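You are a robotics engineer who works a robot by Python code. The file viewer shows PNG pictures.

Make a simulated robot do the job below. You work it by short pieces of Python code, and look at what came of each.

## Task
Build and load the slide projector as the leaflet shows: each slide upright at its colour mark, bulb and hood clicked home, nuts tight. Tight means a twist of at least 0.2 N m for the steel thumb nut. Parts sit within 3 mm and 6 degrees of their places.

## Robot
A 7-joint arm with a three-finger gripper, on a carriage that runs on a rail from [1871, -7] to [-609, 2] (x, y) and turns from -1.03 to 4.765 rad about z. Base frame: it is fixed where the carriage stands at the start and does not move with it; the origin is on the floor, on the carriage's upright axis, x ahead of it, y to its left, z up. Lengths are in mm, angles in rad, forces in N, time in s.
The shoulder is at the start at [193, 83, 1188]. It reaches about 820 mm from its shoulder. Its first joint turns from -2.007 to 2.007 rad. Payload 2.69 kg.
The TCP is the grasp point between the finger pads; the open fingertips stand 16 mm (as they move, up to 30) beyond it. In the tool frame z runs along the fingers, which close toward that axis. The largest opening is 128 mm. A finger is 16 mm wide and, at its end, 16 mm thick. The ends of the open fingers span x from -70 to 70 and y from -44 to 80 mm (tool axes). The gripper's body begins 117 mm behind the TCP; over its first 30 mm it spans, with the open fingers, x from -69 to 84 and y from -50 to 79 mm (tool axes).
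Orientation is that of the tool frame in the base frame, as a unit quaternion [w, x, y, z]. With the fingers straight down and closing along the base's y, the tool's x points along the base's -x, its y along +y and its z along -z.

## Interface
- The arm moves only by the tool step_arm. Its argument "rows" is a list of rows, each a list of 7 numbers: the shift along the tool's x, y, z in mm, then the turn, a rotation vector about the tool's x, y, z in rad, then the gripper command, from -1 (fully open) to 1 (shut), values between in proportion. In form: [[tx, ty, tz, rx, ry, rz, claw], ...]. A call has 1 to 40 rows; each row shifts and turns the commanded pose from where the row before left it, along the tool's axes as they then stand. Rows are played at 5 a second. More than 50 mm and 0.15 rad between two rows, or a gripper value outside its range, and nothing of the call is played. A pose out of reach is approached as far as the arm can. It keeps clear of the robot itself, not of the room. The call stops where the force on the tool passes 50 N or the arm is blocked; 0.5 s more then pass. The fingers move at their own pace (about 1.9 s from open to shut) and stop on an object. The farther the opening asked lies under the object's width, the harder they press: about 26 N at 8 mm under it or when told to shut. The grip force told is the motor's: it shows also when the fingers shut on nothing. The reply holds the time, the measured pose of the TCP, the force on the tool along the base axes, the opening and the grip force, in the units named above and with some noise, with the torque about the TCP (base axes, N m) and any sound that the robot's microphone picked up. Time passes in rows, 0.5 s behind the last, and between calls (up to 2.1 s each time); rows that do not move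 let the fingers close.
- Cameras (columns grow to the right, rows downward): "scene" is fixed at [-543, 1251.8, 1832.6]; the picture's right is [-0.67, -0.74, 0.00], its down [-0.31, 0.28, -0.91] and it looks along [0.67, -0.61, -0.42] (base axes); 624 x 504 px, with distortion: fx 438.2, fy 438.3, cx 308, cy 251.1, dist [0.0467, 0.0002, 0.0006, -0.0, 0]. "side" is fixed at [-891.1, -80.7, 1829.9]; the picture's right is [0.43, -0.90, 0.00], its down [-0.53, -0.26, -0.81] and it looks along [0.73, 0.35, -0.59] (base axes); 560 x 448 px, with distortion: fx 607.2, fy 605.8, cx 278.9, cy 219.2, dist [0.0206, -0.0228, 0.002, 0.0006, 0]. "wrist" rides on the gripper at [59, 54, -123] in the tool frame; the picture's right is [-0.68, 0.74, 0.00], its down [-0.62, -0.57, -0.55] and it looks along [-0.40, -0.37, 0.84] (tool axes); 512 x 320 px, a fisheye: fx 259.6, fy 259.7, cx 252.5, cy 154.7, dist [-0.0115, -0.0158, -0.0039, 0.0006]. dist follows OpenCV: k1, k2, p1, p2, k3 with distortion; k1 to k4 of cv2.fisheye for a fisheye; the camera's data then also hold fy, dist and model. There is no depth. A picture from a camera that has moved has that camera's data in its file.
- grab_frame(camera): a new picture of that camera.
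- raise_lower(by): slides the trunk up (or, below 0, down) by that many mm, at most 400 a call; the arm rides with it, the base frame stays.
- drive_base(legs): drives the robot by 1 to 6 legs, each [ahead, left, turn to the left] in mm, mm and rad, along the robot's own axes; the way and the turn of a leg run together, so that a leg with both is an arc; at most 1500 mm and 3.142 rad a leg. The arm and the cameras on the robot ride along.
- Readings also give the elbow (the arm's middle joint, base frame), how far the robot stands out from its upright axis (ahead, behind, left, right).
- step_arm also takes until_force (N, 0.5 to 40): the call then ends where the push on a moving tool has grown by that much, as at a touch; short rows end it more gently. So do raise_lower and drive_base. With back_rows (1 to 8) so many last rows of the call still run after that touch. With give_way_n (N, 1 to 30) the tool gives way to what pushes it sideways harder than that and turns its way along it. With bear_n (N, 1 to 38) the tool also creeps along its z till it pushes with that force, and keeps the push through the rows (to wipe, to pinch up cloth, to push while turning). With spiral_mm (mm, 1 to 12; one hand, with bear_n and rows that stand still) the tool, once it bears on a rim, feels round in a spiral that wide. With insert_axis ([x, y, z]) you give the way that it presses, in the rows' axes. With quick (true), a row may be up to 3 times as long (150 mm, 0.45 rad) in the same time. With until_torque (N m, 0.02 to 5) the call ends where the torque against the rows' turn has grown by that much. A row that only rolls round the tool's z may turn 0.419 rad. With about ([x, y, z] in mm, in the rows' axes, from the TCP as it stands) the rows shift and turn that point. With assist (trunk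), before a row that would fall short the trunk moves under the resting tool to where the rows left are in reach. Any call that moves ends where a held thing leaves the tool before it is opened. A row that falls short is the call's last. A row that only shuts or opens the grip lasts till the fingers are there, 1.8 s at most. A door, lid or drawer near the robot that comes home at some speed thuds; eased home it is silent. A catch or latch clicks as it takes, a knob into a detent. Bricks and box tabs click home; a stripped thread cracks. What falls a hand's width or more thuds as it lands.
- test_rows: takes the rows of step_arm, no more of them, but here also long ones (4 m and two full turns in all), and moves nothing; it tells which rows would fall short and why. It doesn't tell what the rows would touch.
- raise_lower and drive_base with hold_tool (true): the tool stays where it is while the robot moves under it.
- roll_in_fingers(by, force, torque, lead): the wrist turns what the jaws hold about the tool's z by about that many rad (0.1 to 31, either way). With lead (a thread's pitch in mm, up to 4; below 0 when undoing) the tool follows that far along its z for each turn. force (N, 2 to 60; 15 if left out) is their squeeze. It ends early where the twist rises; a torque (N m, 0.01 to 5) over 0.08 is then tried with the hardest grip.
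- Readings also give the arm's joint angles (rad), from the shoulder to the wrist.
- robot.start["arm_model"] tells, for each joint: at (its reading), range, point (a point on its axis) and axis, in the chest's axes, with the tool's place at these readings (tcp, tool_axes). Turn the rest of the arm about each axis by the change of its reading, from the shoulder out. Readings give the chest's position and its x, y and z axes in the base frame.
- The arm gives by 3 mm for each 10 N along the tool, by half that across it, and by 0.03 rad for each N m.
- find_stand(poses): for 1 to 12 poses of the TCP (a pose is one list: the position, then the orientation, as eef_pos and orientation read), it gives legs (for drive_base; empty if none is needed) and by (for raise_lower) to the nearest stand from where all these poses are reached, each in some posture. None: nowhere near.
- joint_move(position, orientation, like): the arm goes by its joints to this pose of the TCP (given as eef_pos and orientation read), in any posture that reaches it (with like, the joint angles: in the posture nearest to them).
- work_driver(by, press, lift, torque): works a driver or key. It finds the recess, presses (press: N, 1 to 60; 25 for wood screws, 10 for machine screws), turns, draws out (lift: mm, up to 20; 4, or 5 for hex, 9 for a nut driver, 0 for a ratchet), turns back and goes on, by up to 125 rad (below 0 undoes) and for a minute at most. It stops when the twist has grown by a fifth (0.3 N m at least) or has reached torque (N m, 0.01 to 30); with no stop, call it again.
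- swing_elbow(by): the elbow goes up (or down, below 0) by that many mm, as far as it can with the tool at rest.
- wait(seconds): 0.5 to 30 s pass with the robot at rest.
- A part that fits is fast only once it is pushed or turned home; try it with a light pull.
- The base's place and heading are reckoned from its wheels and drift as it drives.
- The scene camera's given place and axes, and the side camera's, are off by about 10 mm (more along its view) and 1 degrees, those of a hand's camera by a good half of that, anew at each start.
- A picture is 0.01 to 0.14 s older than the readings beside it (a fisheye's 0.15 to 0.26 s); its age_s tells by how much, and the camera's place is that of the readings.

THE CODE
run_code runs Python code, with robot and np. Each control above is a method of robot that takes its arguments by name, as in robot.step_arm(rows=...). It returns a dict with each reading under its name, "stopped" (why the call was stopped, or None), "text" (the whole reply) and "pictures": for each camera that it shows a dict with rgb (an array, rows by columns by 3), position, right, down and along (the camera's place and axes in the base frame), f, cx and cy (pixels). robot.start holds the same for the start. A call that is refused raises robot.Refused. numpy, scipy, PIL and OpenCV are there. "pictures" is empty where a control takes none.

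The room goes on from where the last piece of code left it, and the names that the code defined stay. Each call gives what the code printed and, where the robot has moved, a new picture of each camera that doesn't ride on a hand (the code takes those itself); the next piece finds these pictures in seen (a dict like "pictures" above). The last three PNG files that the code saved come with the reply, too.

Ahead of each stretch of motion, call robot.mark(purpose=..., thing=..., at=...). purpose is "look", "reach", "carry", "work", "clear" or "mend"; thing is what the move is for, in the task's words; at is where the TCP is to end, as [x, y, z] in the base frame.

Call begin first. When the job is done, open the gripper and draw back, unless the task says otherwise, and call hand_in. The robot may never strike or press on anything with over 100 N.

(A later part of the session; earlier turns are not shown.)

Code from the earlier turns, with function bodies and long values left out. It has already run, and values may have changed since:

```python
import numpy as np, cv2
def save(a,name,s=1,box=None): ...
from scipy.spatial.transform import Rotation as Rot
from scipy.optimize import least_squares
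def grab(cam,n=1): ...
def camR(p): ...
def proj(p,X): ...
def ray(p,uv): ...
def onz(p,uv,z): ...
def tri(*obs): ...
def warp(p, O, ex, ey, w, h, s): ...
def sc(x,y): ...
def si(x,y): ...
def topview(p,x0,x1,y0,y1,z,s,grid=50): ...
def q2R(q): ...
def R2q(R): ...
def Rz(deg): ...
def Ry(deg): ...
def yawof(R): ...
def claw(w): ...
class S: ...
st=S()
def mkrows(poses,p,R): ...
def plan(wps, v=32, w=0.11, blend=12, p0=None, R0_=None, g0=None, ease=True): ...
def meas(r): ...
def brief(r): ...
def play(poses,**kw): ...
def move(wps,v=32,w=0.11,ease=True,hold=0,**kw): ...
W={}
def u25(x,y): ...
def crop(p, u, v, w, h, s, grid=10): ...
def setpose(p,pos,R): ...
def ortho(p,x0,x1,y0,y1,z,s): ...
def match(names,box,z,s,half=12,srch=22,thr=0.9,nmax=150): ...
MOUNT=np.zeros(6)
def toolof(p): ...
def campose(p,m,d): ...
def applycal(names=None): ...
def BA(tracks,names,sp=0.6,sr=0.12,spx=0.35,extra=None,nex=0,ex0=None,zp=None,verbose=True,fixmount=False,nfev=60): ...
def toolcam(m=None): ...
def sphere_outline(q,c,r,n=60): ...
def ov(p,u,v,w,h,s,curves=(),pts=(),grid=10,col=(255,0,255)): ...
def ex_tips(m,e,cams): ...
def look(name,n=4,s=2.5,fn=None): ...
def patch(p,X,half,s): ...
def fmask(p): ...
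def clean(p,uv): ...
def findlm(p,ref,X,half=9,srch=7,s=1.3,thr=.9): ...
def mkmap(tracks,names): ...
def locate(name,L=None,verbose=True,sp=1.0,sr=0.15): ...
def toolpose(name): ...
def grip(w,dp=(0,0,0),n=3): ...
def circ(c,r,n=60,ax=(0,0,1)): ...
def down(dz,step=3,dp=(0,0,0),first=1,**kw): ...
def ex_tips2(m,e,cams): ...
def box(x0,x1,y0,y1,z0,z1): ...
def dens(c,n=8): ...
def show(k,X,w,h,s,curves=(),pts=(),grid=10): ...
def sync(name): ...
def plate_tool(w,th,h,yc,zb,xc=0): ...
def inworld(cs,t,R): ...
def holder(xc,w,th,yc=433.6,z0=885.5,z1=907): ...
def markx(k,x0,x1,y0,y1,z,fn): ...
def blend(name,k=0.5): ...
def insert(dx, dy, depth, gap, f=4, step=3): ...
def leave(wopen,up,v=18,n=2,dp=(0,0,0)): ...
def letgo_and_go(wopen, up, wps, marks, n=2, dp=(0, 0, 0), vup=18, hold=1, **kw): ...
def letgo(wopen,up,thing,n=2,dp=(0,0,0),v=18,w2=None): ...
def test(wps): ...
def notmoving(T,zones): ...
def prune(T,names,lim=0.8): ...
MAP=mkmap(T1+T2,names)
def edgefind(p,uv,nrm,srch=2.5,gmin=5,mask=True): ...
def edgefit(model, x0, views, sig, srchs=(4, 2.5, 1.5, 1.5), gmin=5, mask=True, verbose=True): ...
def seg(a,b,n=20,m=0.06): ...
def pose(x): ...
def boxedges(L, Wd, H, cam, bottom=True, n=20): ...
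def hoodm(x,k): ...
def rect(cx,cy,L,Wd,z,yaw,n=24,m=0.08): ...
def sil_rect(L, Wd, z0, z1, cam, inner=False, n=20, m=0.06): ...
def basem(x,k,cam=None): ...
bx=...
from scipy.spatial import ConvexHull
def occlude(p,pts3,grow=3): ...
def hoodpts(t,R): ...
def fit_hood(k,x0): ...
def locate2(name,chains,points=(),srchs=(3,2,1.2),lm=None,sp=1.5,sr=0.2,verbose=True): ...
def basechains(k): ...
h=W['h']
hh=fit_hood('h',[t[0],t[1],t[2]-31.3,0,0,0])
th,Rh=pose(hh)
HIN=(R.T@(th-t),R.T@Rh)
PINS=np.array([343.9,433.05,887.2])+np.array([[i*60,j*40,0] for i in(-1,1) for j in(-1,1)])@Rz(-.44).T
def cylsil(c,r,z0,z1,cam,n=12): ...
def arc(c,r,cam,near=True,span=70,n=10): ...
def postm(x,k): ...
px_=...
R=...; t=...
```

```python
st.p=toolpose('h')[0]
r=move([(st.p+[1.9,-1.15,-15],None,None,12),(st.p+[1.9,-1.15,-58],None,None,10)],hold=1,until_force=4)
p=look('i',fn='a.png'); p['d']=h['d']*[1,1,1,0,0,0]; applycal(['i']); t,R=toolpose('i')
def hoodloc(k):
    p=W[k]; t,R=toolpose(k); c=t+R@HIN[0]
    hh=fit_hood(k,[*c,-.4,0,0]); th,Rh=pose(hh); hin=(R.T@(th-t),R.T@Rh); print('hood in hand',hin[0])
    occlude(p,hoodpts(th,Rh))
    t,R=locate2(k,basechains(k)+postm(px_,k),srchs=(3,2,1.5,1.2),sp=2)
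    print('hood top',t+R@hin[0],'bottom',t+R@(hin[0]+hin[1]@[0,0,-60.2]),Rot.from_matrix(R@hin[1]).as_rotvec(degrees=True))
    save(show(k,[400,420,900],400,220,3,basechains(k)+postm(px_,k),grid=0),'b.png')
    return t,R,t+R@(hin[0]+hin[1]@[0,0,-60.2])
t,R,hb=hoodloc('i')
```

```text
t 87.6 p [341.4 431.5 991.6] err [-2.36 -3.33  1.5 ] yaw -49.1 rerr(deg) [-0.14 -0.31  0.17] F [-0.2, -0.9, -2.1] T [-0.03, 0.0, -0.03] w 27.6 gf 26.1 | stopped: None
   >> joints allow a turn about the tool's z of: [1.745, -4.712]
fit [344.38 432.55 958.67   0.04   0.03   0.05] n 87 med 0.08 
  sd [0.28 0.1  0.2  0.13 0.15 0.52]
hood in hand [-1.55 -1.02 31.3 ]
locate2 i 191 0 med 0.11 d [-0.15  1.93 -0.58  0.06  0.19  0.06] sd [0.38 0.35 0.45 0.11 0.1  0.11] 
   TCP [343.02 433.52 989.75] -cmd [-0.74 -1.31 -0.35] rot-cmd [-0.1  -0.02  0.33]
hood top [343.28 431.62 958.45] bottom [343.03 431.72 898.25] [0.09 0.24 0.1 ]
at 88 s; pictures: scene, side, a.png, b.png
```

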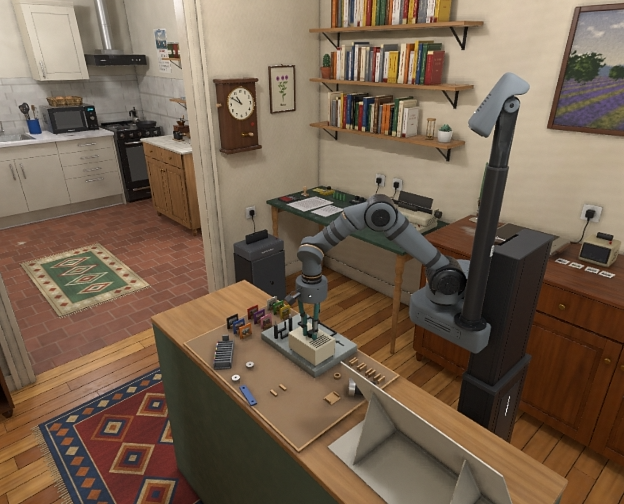

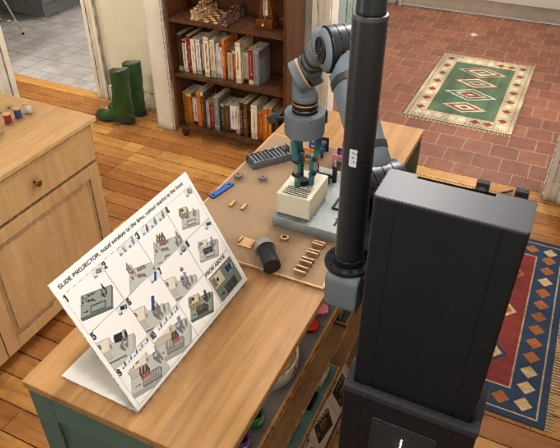

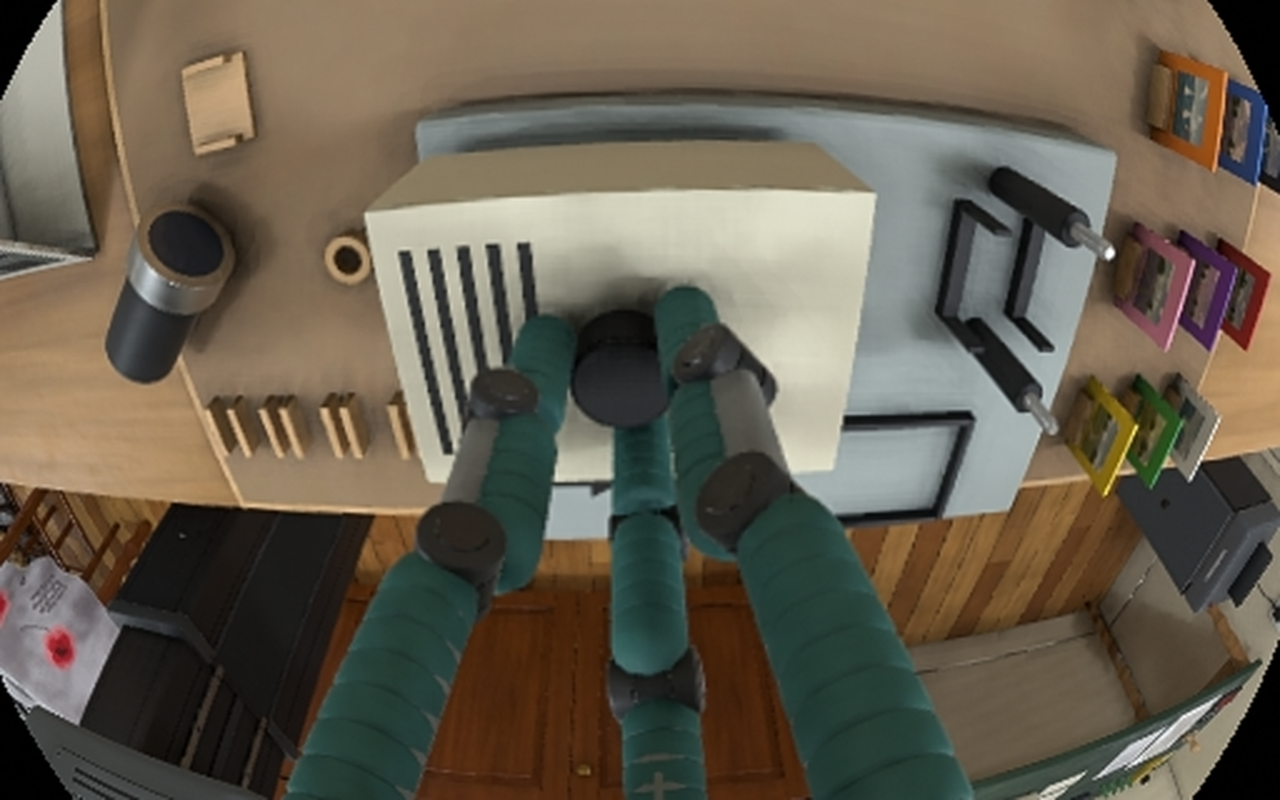

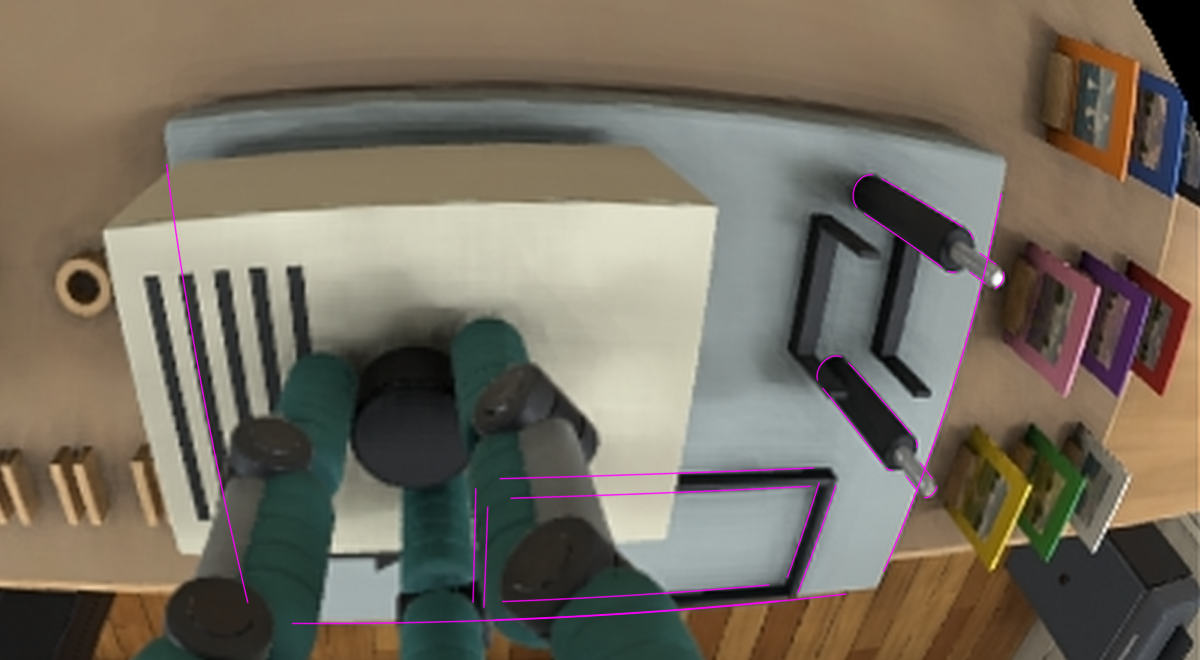

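```python
st.p=toolpose('i')[0]; st.R=Rz(-0.5)@st.R
r=insert(0.9,1.3,14,4.3,f=8,step=2)
print(r['eef_pos'])
r=play([(st.p,st.R,st.g)])
p=look('j',fn='a.png'); p['d']=W['i']['d']*[1,1,1,0,0,0]; applycal(['j']); t,R,hb=hoodloc('j')
```

```text
t 89.5 p [344.2 435.4 986.4] err [ 0.28  0.58 10.65] yaw -49.1 rerr(deg) [-0.25 -0.26  0.67] F [0.7, -0.2, 0.1] T [-0.05, -0.03, -0.04] w 27.6 gf 25.7 | stopped: stopped in row 7: the force on the tool changed by as much as was asked; the commanded pose now lies on the row's line, as far along as the tool got
   >> joints allow a turn about the tool's z of: [1.745, -4.712]
   >> stopped in row 7: the force on the tool changed by as much as was asked; the commanded pose now lies on the row's line, as far along as the tool got
[344.2, 435.4, 986.4]
t 89.7 p [344.2 435.4 986.4] err [0. 0. 0.] yaw -49.1 rerr(deg) [0. 0. 0.] F [-0.3, 0.1, 0.1] T [-0.03, 0.02, -0.02] w 27.6 gf 25.7 | stopped: None
   >> mean force: [0.1, 0.0, 0.05]
   >> joints allow a turn about the tool's z of: [1.745, -4.712]
fit [345.44 433.52 953.91   0.16  -0.29   0.23] n 89 med 0.09 
  sd [0.25 0.1  0.2  0.13 0.15 0.45]
hood in hand [-1.59 -1.17 31.37]
locate2 j 184 0 med 0.10 d [ 0.37  2.68 -0.32  0.05  0.1   0.12] sd [0.36 0.33 0.43 0.11 0.1  0.11] 
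   TCP [345.74 436.34 985.53] -cmd [ 1.54  0.94 -0.87] rot-cmd [0.12 0.24 0.14]
hood top [345.91 434.29 954.17] bottom [345.57 434.05 893.97] [-0.24  0.33  0.28]
at 90 s; pictures: scene, side, a.png, b.png
```

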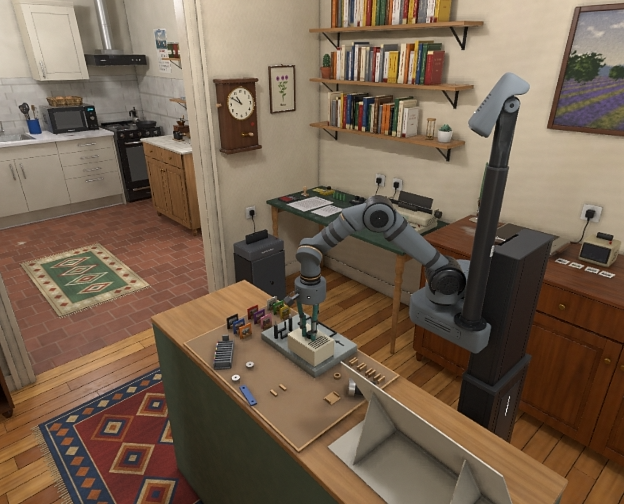

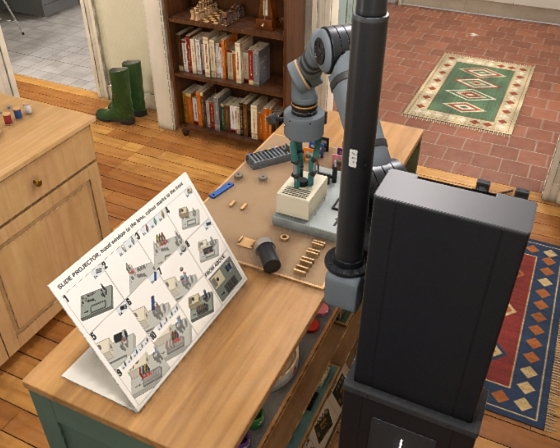

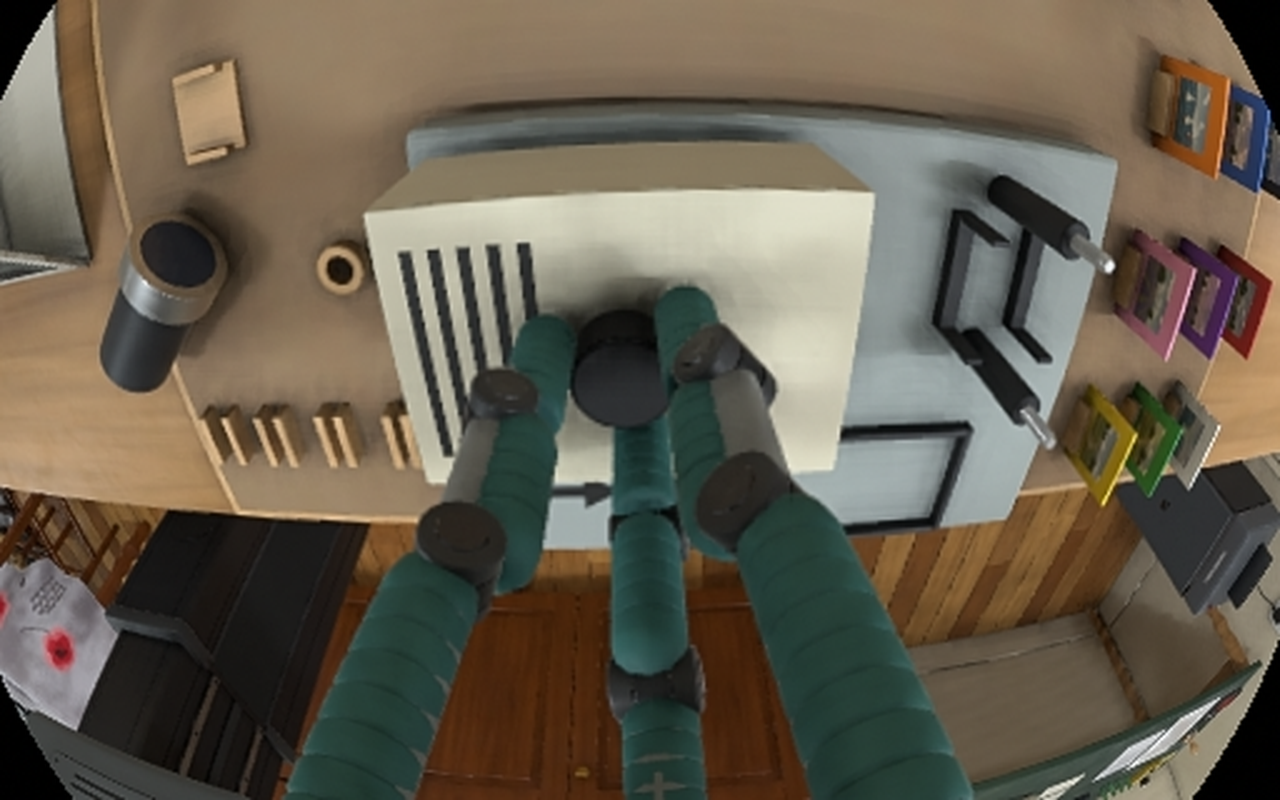

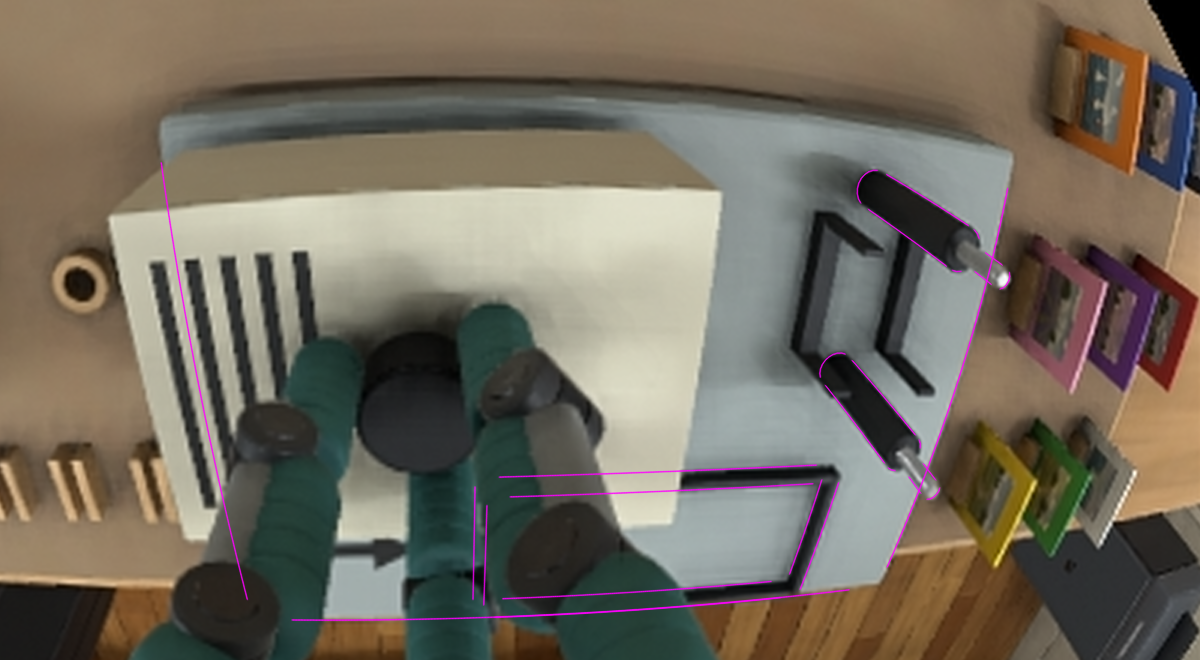

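```python
print(W['h']['j'],W['i']['j'],W['j']['j'])
st.p=toolpose('j')[0]; P0=st.p.copy(); Ra=st.R.copy()
r=play([(P0+[-0.7,-0.4,0.3],Rz(-0.3)@Ra,st.g),(P0+[-1.3,-0.8,0.3],Rz(-0.5)@Ra,st.g),(P0+[-1.3,-0.8,0.3],Rz(-0.5)@Ra,st.g)])
p=look('k'); p['d']=W['i']['d']*[1,1,1,0,0,0]; applycal(['k']); t,R,hb=hoodloc('k'); print(p['j'])
```

```text
[-1.705, 0.958, 0.602, 1.513, -0.335, 1.204, 1.274] [-1.676, 0.927, 0.681, 1.621, -0.265, 0.979, 1.346] [-1.665, 0.915, 0.696, 1.606, -0.265, 0.977, 1.349]
t 90.4 p [342.6 433.3 987.3] err [-1.84 -2.24  1.47] yaw -49.4 rerr(deg) [0.15 0.06 0.2 ] F [0.9, -0.2, 0.0] T [0.02, -0.02, 0.01] w 27.6 gf 25.8 | stopped: None
   >> joints allow a turn about the tool's z of: [1.745, -4.712]
fit [344.61 434.4  953.42  -0.25  -0.36   0.14] n 91 med 0.10 
  sd [0.25 0.1  0.2  0.13 0.15 0.46]
hood in hand [-1.61 -1.13 31.34]
locate2 k 181 0 med 0.11 d [0.69 1.55 0.1  0.1  0.12 0.08] sd [0.36 0.34 0.44 0.11 0.1  0.11] 
   TCP [345.14 436.11 985.43] -cmd [ 0.7   0.57 -0.41] rot-cmd [0.11 0.14 0.19]
hood top [345.39 434.07 954.1 ] bottom [345.11 433.79 893.9 ] [-0.27  0.27 -0.17]
[-1.67, 0.92, 0.695, 1.611, -0.265, 0.972, 1.36]
at 90 s; pictures: scene, side, b.png
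```

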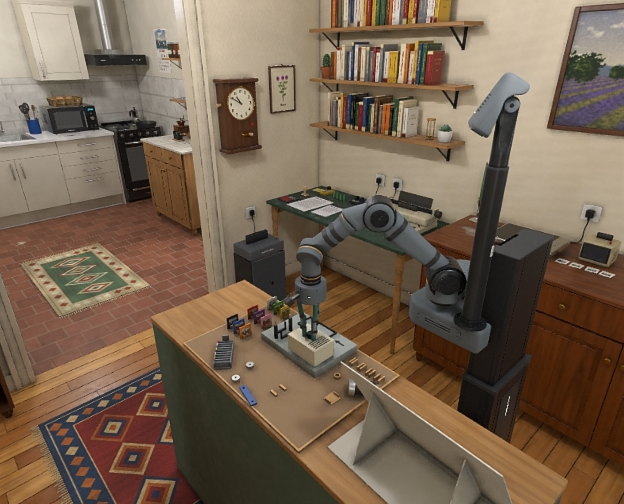

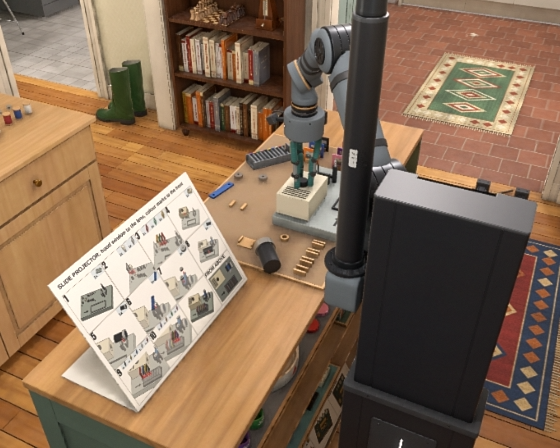

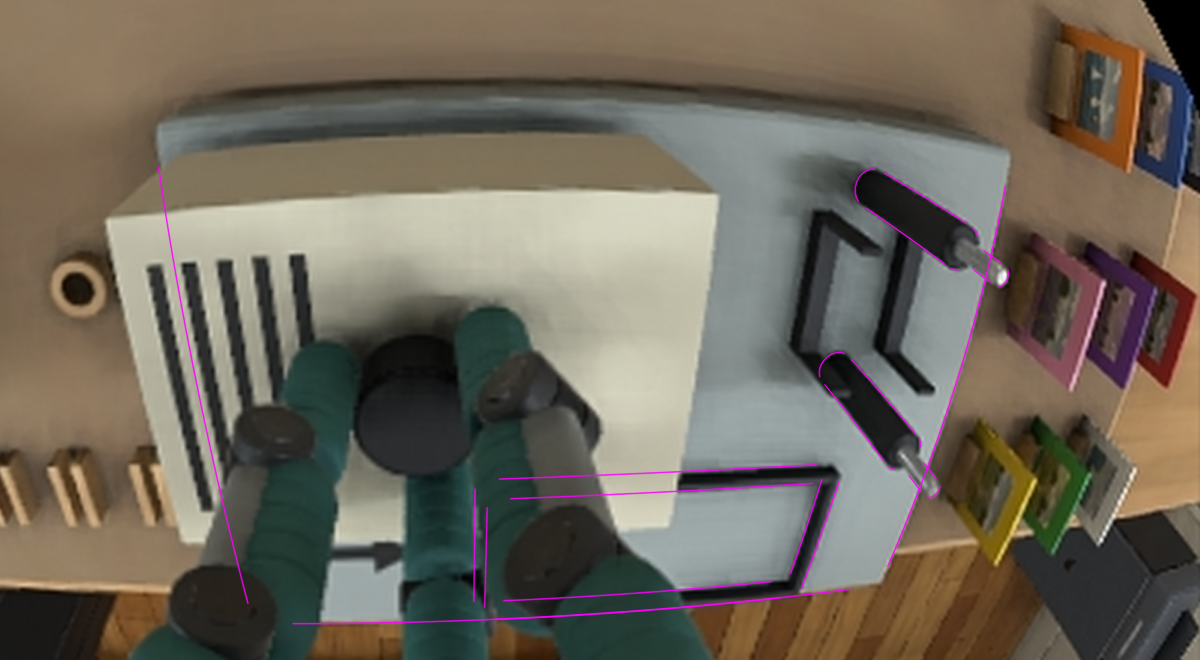

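```python
r=play([(st.p,st.R,st.g)])
p=look('l'); p['d']=W['i']['d']*[1,1,1,0,0,0]; applycal(['l']); t,R,hb=hoodloc('l'); print(p['j'])
```

```text
t 91.0 p [342.5 433.  987.2] err [-1.94 -2.54  1.37] yaw -49.6 rerr(deg) [ 0.2   0.16 -0.01] F [0.6, 0.4, -2.3] T [-0.01, -0.01, 0.01] w 27.6 gf 26.4 | stopped: None
   >> mean force: [-0.1, 0.41, -1.03]
   >> joints allow a turn about the tool's z of: [1.745, -4.712]
fit [344.74 432.79 952.28  -0.33  -0.31   0.14] n 90 med 0.09 
  sd [0.25 0.1  0.2  0.13 0.15 0.48]
hood in hand [-1.56 -1.2  31.33]
locate2 l 178 0 med 0.11 d [0.27 2.47 0.65 0.   0.17 0.1 ] sd [0.38 0.34 0.46 0.11 0.1  0.11] 
   TCP [344.98 435.41 984.83] -cmd [ 0.55 -0.12 -1.  ] rot-cmd [0.05 0.29 0.13]
hood top [345.07 433.34 953.51] bottom [344.74 433.02 893.31] [-0.3   0.31 -0.23]
[-1.669, 0.918, 0.695, 1.611, -0.264, 0.976, 1.358]
at 91 s; pictures: scene, side, b.png
```

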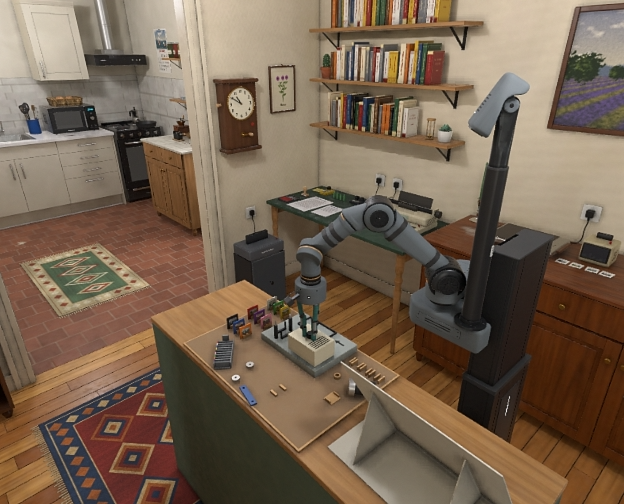

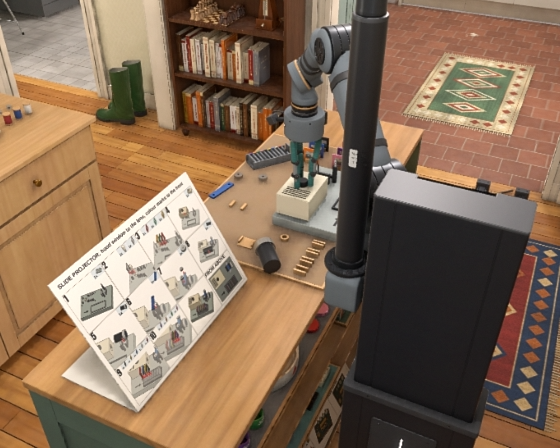

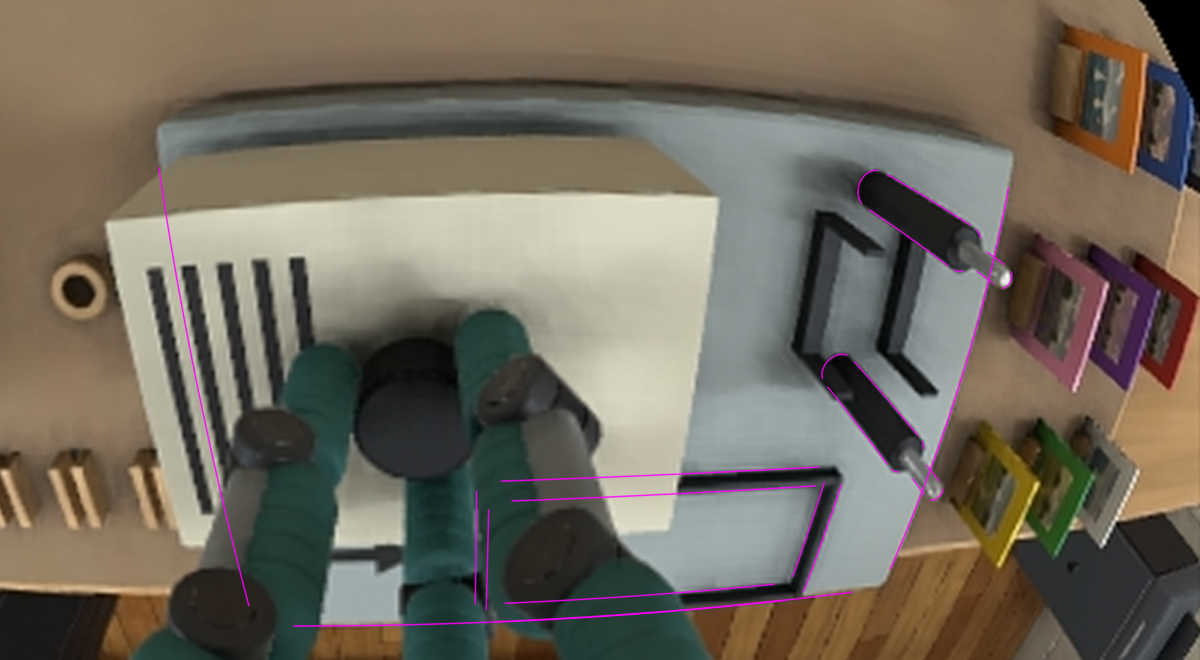

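```python
robot.mark(purpose='work',thing='hood',at=[344.2,435.3,978.5])
r=down(11,1.5,(-0.5,0,0),until_force=12)
print(r['eef_pos'])
```

```text
t 92.8 p [343.4 431.7 979. ] err [-0.54 -3.84  4.17] yaw -49.7 rerr(deg) [ 0.6   0.48 -0.06] F [3.2, -1.7, 8.1] T [0.01, 0.11, -0.02] w 27.6 gf 26.1 | stopped: None
   >> joints allow a turn about the tool's z of: [1.745, -4.712]
   >> heard: snap
[343.4, 431.7, 979.0]
at 93 s; pictures: scene, side
```

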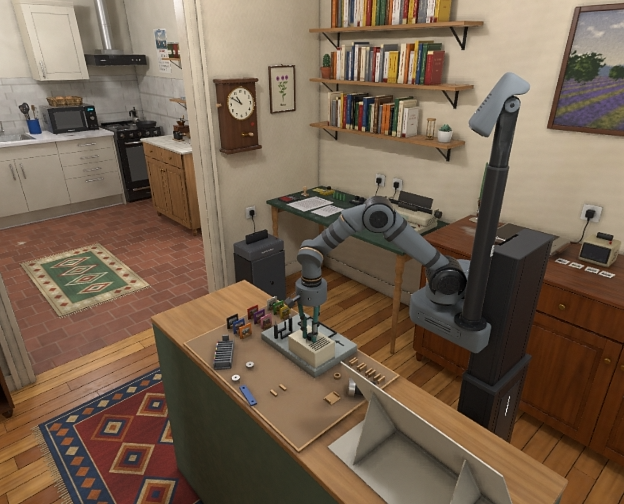

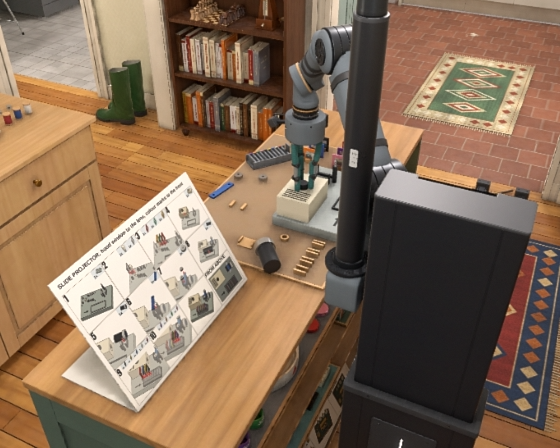

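```python
r=play([(st.p+[0.3,-0.2,dz],st.R,st.g) for dz in (2.5,4.5,5.8,5.8,5.8)])
p=look('m'); p['d']=W['i']['d']*[1,1,1,0,0,0]; applycal(['m']); t,R,hb=hoodloc('m')
```

```text
t 93.9 p [343.4 431.8 979.1] err [-0.84 -3.54 -1.53] yaw -49.7 rerr(deg) [ 0.45  0.42 -0.06] F [0.9, -1.5, -8.1] T [0.09, -0.05, -0.04] w 27.6 gf 26.3 | stopped: None
   >> mean force: [1.73, -2.29, -8.06]
   >> joints allow a turn about the tool's z of: [1.745, -4.712]
fit [343.37 432.43 947.02  -0.38  -0.21  -0.17] n 86 med 0.11 
  sd [0.24 0.1  0.2  0.14 0.15 0.45]
hood in hand [-1.58 -1.34 31.31]
locate2 m 184 0 med 0.12 d [ 0.78  1.93 -1.06  0.06  0.05  0.05] sd [0.37 0.33 0.46 0.1  0.11 0.11] 
   TCP [344.38 434.46 977.85] -cmd [ 0.14 -0.88 -2.78] rot-cmd [ 0.38  0.45 -0.08]
hood top [344.27 432.46 946.53] bottom [344.39 432.3  886.33] [-0.16 -0.11 -0.32]
at 94 s; pictures: scene, side, b.png
```

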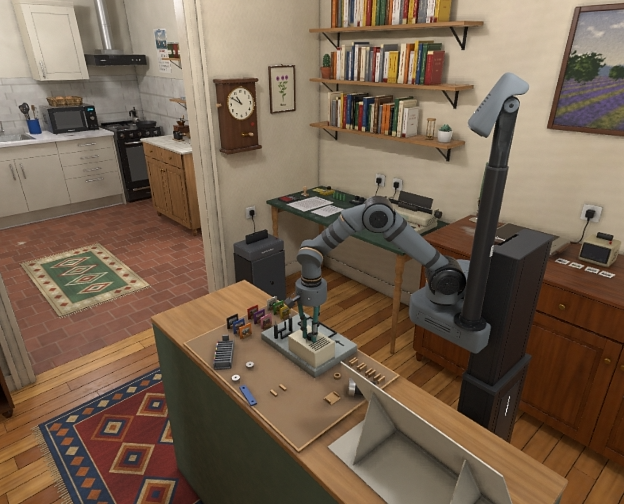

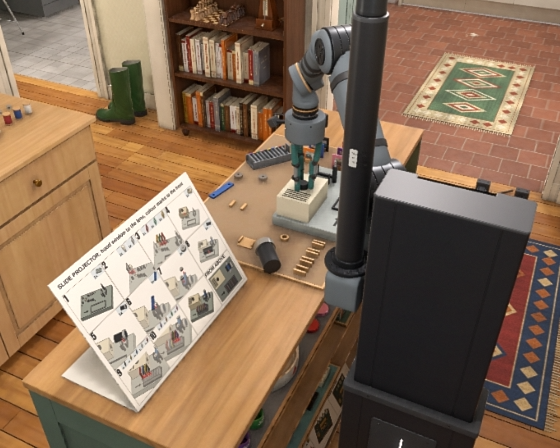

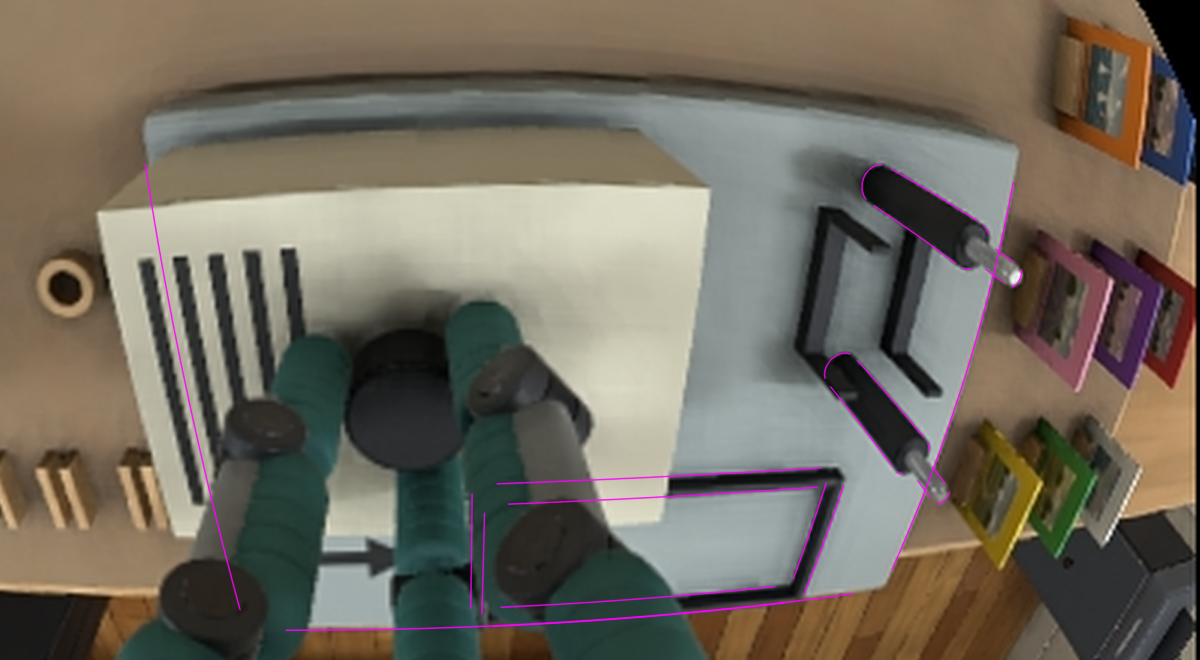

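```python
# leaflet plan view, rectified on the base's corners (undistorted through the camera model)
def planview(k,corners,s=4):
    p=W[k]; v=ray(p,corners)@camR(p); n=v[:,:2]/v[:,2:]
    dst=np.float32([[0,0],[286.2,0],[286.2,204.3],[0,204.3]])
    Hm=cv2.getPerspectiveTransform(dst,n.astype(np.float32))
    jj,ii=np.mgrid[-10*s:215*s,-10*s:297*s]; q=np.stack([ii.ravel()/s,jj.ravel()/s,np.ones(ii.size)],1)@Hm.T; q=q/q[:,2:]
    uv=proj(p,p['position']+q@camR(p).T).astype(np.float32).reshape(jj.shape+(2,))
    im=np.clip(cv2.remap(p['f32'],uv[...,0],uv[...,1],cv2.INTER_LANCZOS4)*1.3,0,255).astype(np.uint8)
    for x in range(270,560,10):
        u=int((x-269.36+10)*s); cv2.line(im,(u,0),(u,10),(255,0,0),1); cv2.putText(im,str(x),(u-11,24),0,.36,(200,0,0),1)
    return im
cy=lambda x,y:(445-67+x/6,160-105+y/6)
print(int(445-135/2),int(160-210/2))
cy=lambda x,y:(377+x/6,55+y/6)
im=planview('Y',np.array([cy(694,497),cy(306,815),cy(100,487),cy(477,201)])); save(im,'a.png')
save(np.vstack([np.hstack([topview(W[k],455,560,385,480,z,4.5,10) for k in 'Ahc']) for z in (887.3,897,917)]),'b.png')
def lensm(x,cam):
    c=np.array(x[:3]); az,pi_=np.radians(x[3]),np.radians(x[4]); a=np.array([np.cos(az)*np.cos(pi_),np.sin(az)*np.cos(pi_),np.sin(pi_)])
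    Rb,Lb,Rr_,Lr=x[5:9]; v=cam-c; s=v@a; e1=v-s*a; D_=np.linalg.norm(e1); e1/=D_; e2=np.cross(a,e1); E=[]
    def ring(t,r,a0,a1,n=12): 
        an=np.linspace(a0,a1,n); return c+t*a+r*(np.outer(np.cos(an),e1)+np.outer(np.sin(an),e2))
    for r,t0,t1,n in((Rb,-Lb,-3,20),(Rr_,0,Lr,6)):
        al=np.arccos(r/D_)
        for sg in(-1,1): d=r*(np.cos(al)*e1+sg*np.sin(al)*e2); E.append(seg(c+t0*a+d,c+t1*a+d,n))
    E+=[ring(-Lb,Rb,-1.3,1.3),ring(0,Rr_,-1.3,1.3),ring(Lr,Rr_,-1.3,1.3)]
    return E
for k in ['I','J','P','T','h','i','m']:
    x=edgefit(lambda x,k_:lensm(x,W[k_]['position']),[135,450,882,42,0,21,64,25,14],[k],[6,6,.3,8,3,2,5,2,3],srchs=(8,5,3,1.5,1.5),verbose=False); print(k,x); W[k]['lens']=x
save(np.vstack([np.hstack([show(k,[120,435,882],130,130,3,lensm(W[k]['lens'],W[k]['position']),grid=0) for k in ks]) for ks in('IJP','Tim')]),'c.png')
```

```text
377 55
I [138.34 444.78 882.    41.5    3.52  21.54  66.93  25.82  17.76]
J [138.46 444.71 881.99  40.83   3.6   21.61  61.74  26.07  17.55]
P [138.94 445.18 881.99  41.41   3.89  21.54  61.74  25.36  17.04]
T [138.33 444.82 881.99  40.84   3.99  21.57  62.51  25.94  17.6 ]
h [136.99 442.74 882.01  41.66   0.76  21.29  59.91  25.93  21.71]
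i [143.23 447.85 881.97  42.7   -0.64  21.22  66.47  19.65   7.55]
m [139.83 445.01 881.98  42.05   0.97  21.41  62.36  19.65  13.42]
at 94 s; pictures: a.png, b.png, c.png
```

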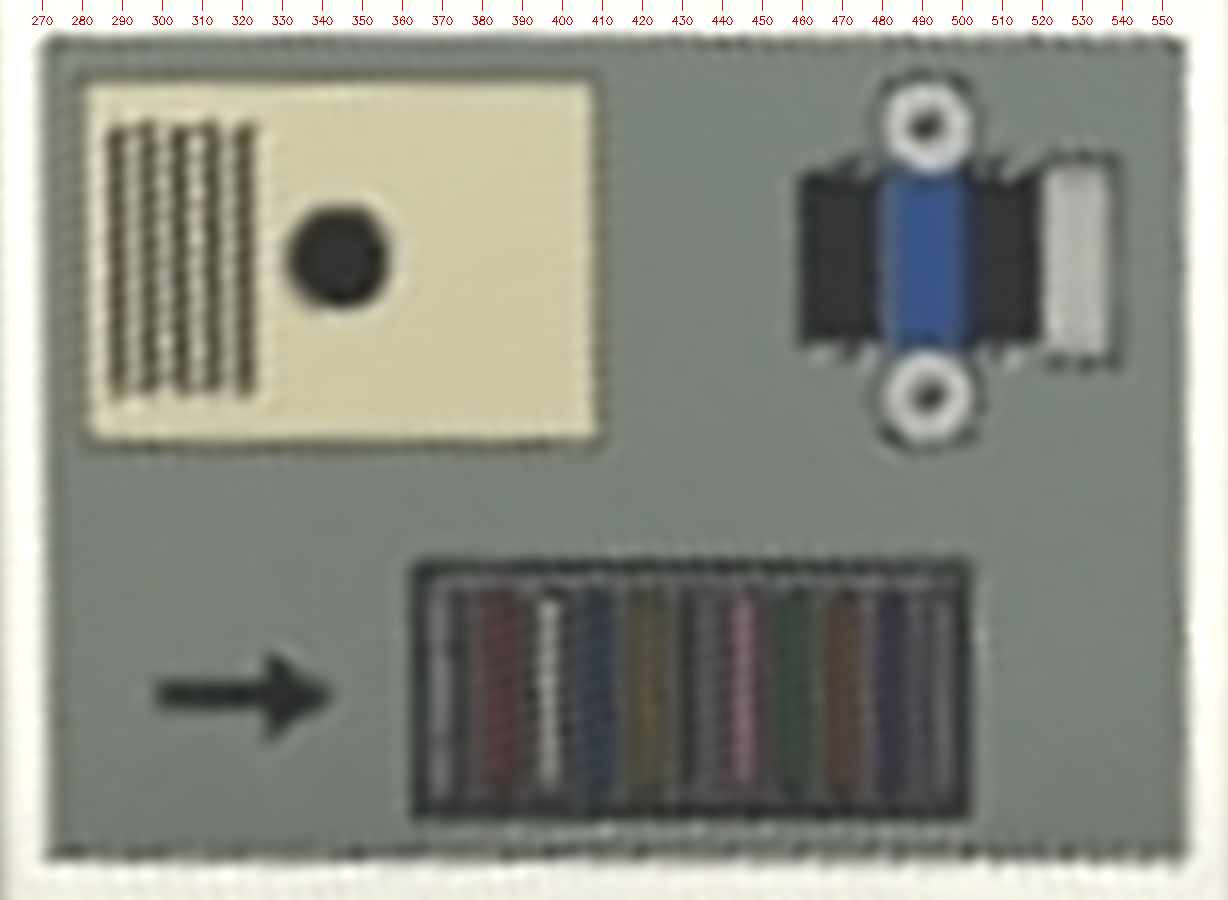

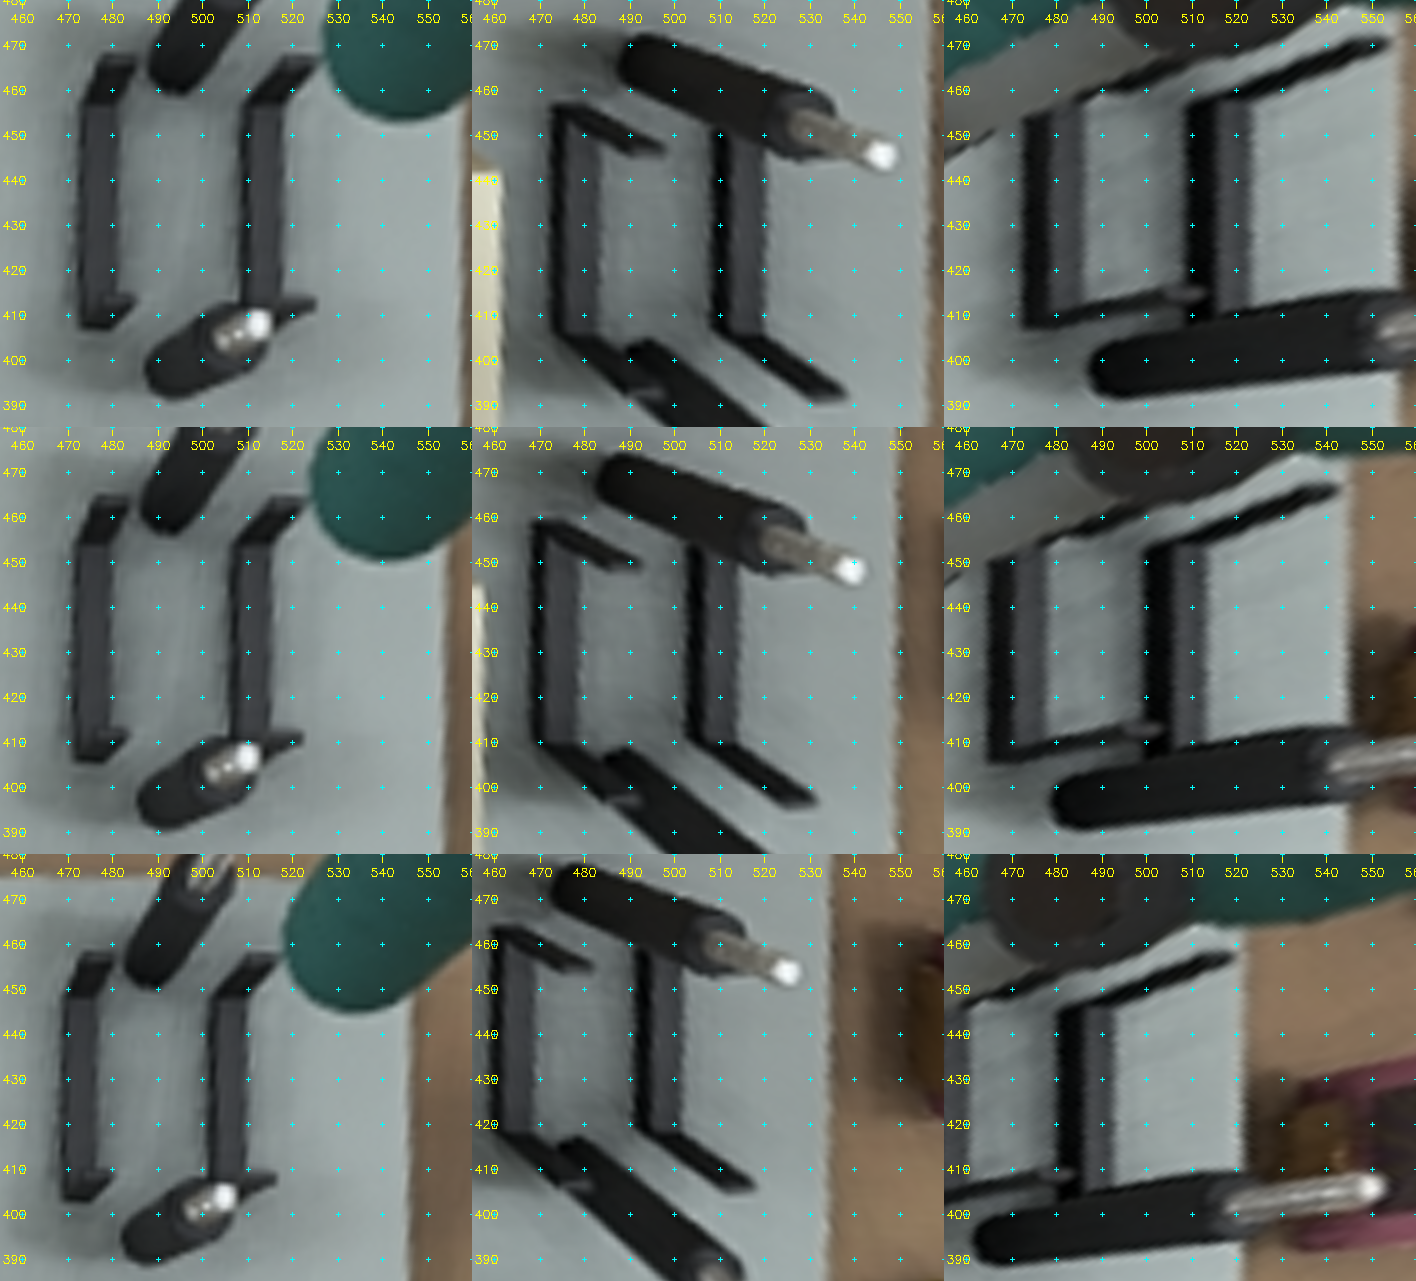

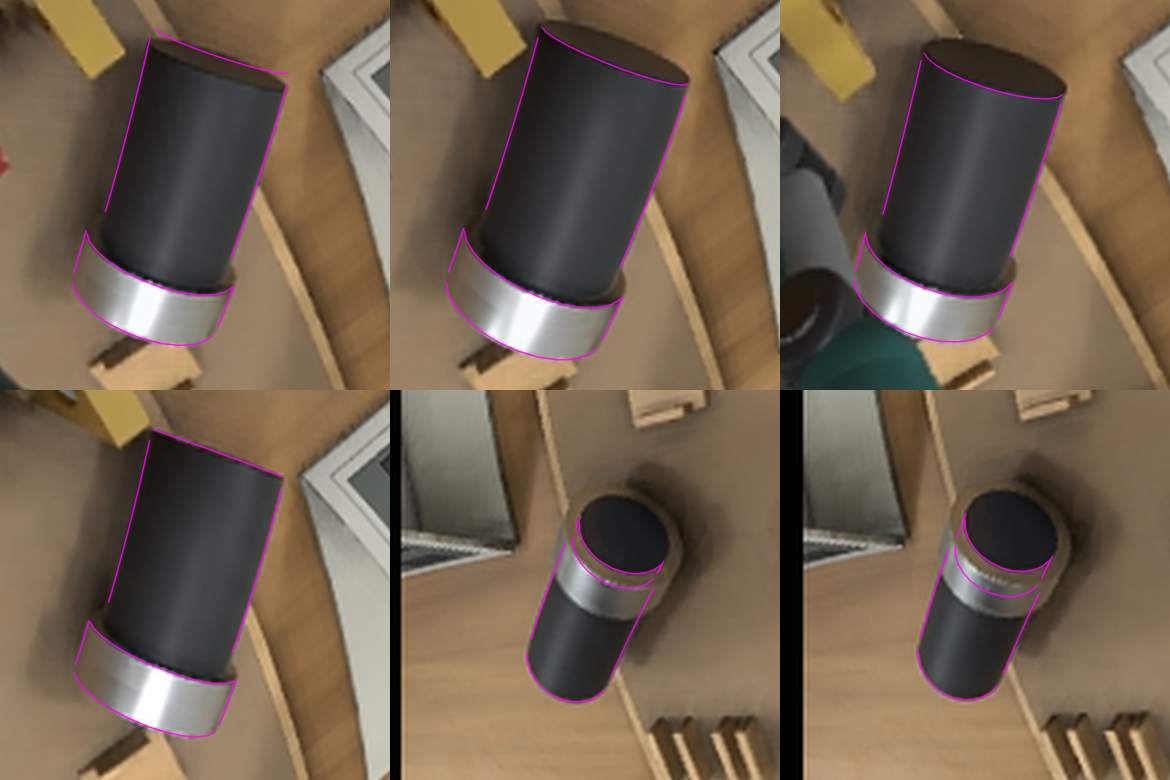

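```python
st.p=toolpose('m')[0]+[-0.5,0.5,2.4]; st.R=Ry(-49.7)
r=letgo(50,26,'hood',n=2,w2=70)
robot.mark(purpose='reach',thing='lens barrel',at=[157,461,903])
r=move([([240,448,1004],None,claw(78)),([157,461,975],Ry(-49),None),([157,461,952],None,None,16)],hold=2)
p=look('n',fn='a.png'); t,R=locate('n')
```

```text
t 96.8 p [ 343.5  432.7 1008.4] err [-0.38 -2.26  2.15] yaw -49.7 rerr(deg) [0.15 0.06 0.01] F [-0.3, -0.5, 0.8] T [0.01, -0.07, 0.01] w 70.0 gf 0.0 | stopped: None
   >> joints allow a turn about the tool's z of: [1.745, -4.712]
t 99.3 p [155.8 458.2 952.8] err [-1.2 -2.8  0.8] yaw -49.3 rerr(deg) [ 0.    0.   -0.29] F [0.7, 0.0, 0.5] T [0.01, 0.05, 0.01] w 78.2 gf 0.2 | stopped: None
   >> mean force: [0.47, 0.17, -0.57]
   >> joints allow a turn about the tool's z of: [1.047, -5.236]
locate n 8 med px 0.31 d [ 0.25  1.64 -0.32  0.03 -0.02  0.28] sd [0.4  0.43 0.71] 
   TCP [155.78 460.51 951.67] -cmd [-1.22 -0.49 -0.33] rot-cmd [0.04 0.07 0.11]
at 99 s; pictures: scene, side, a.png
```

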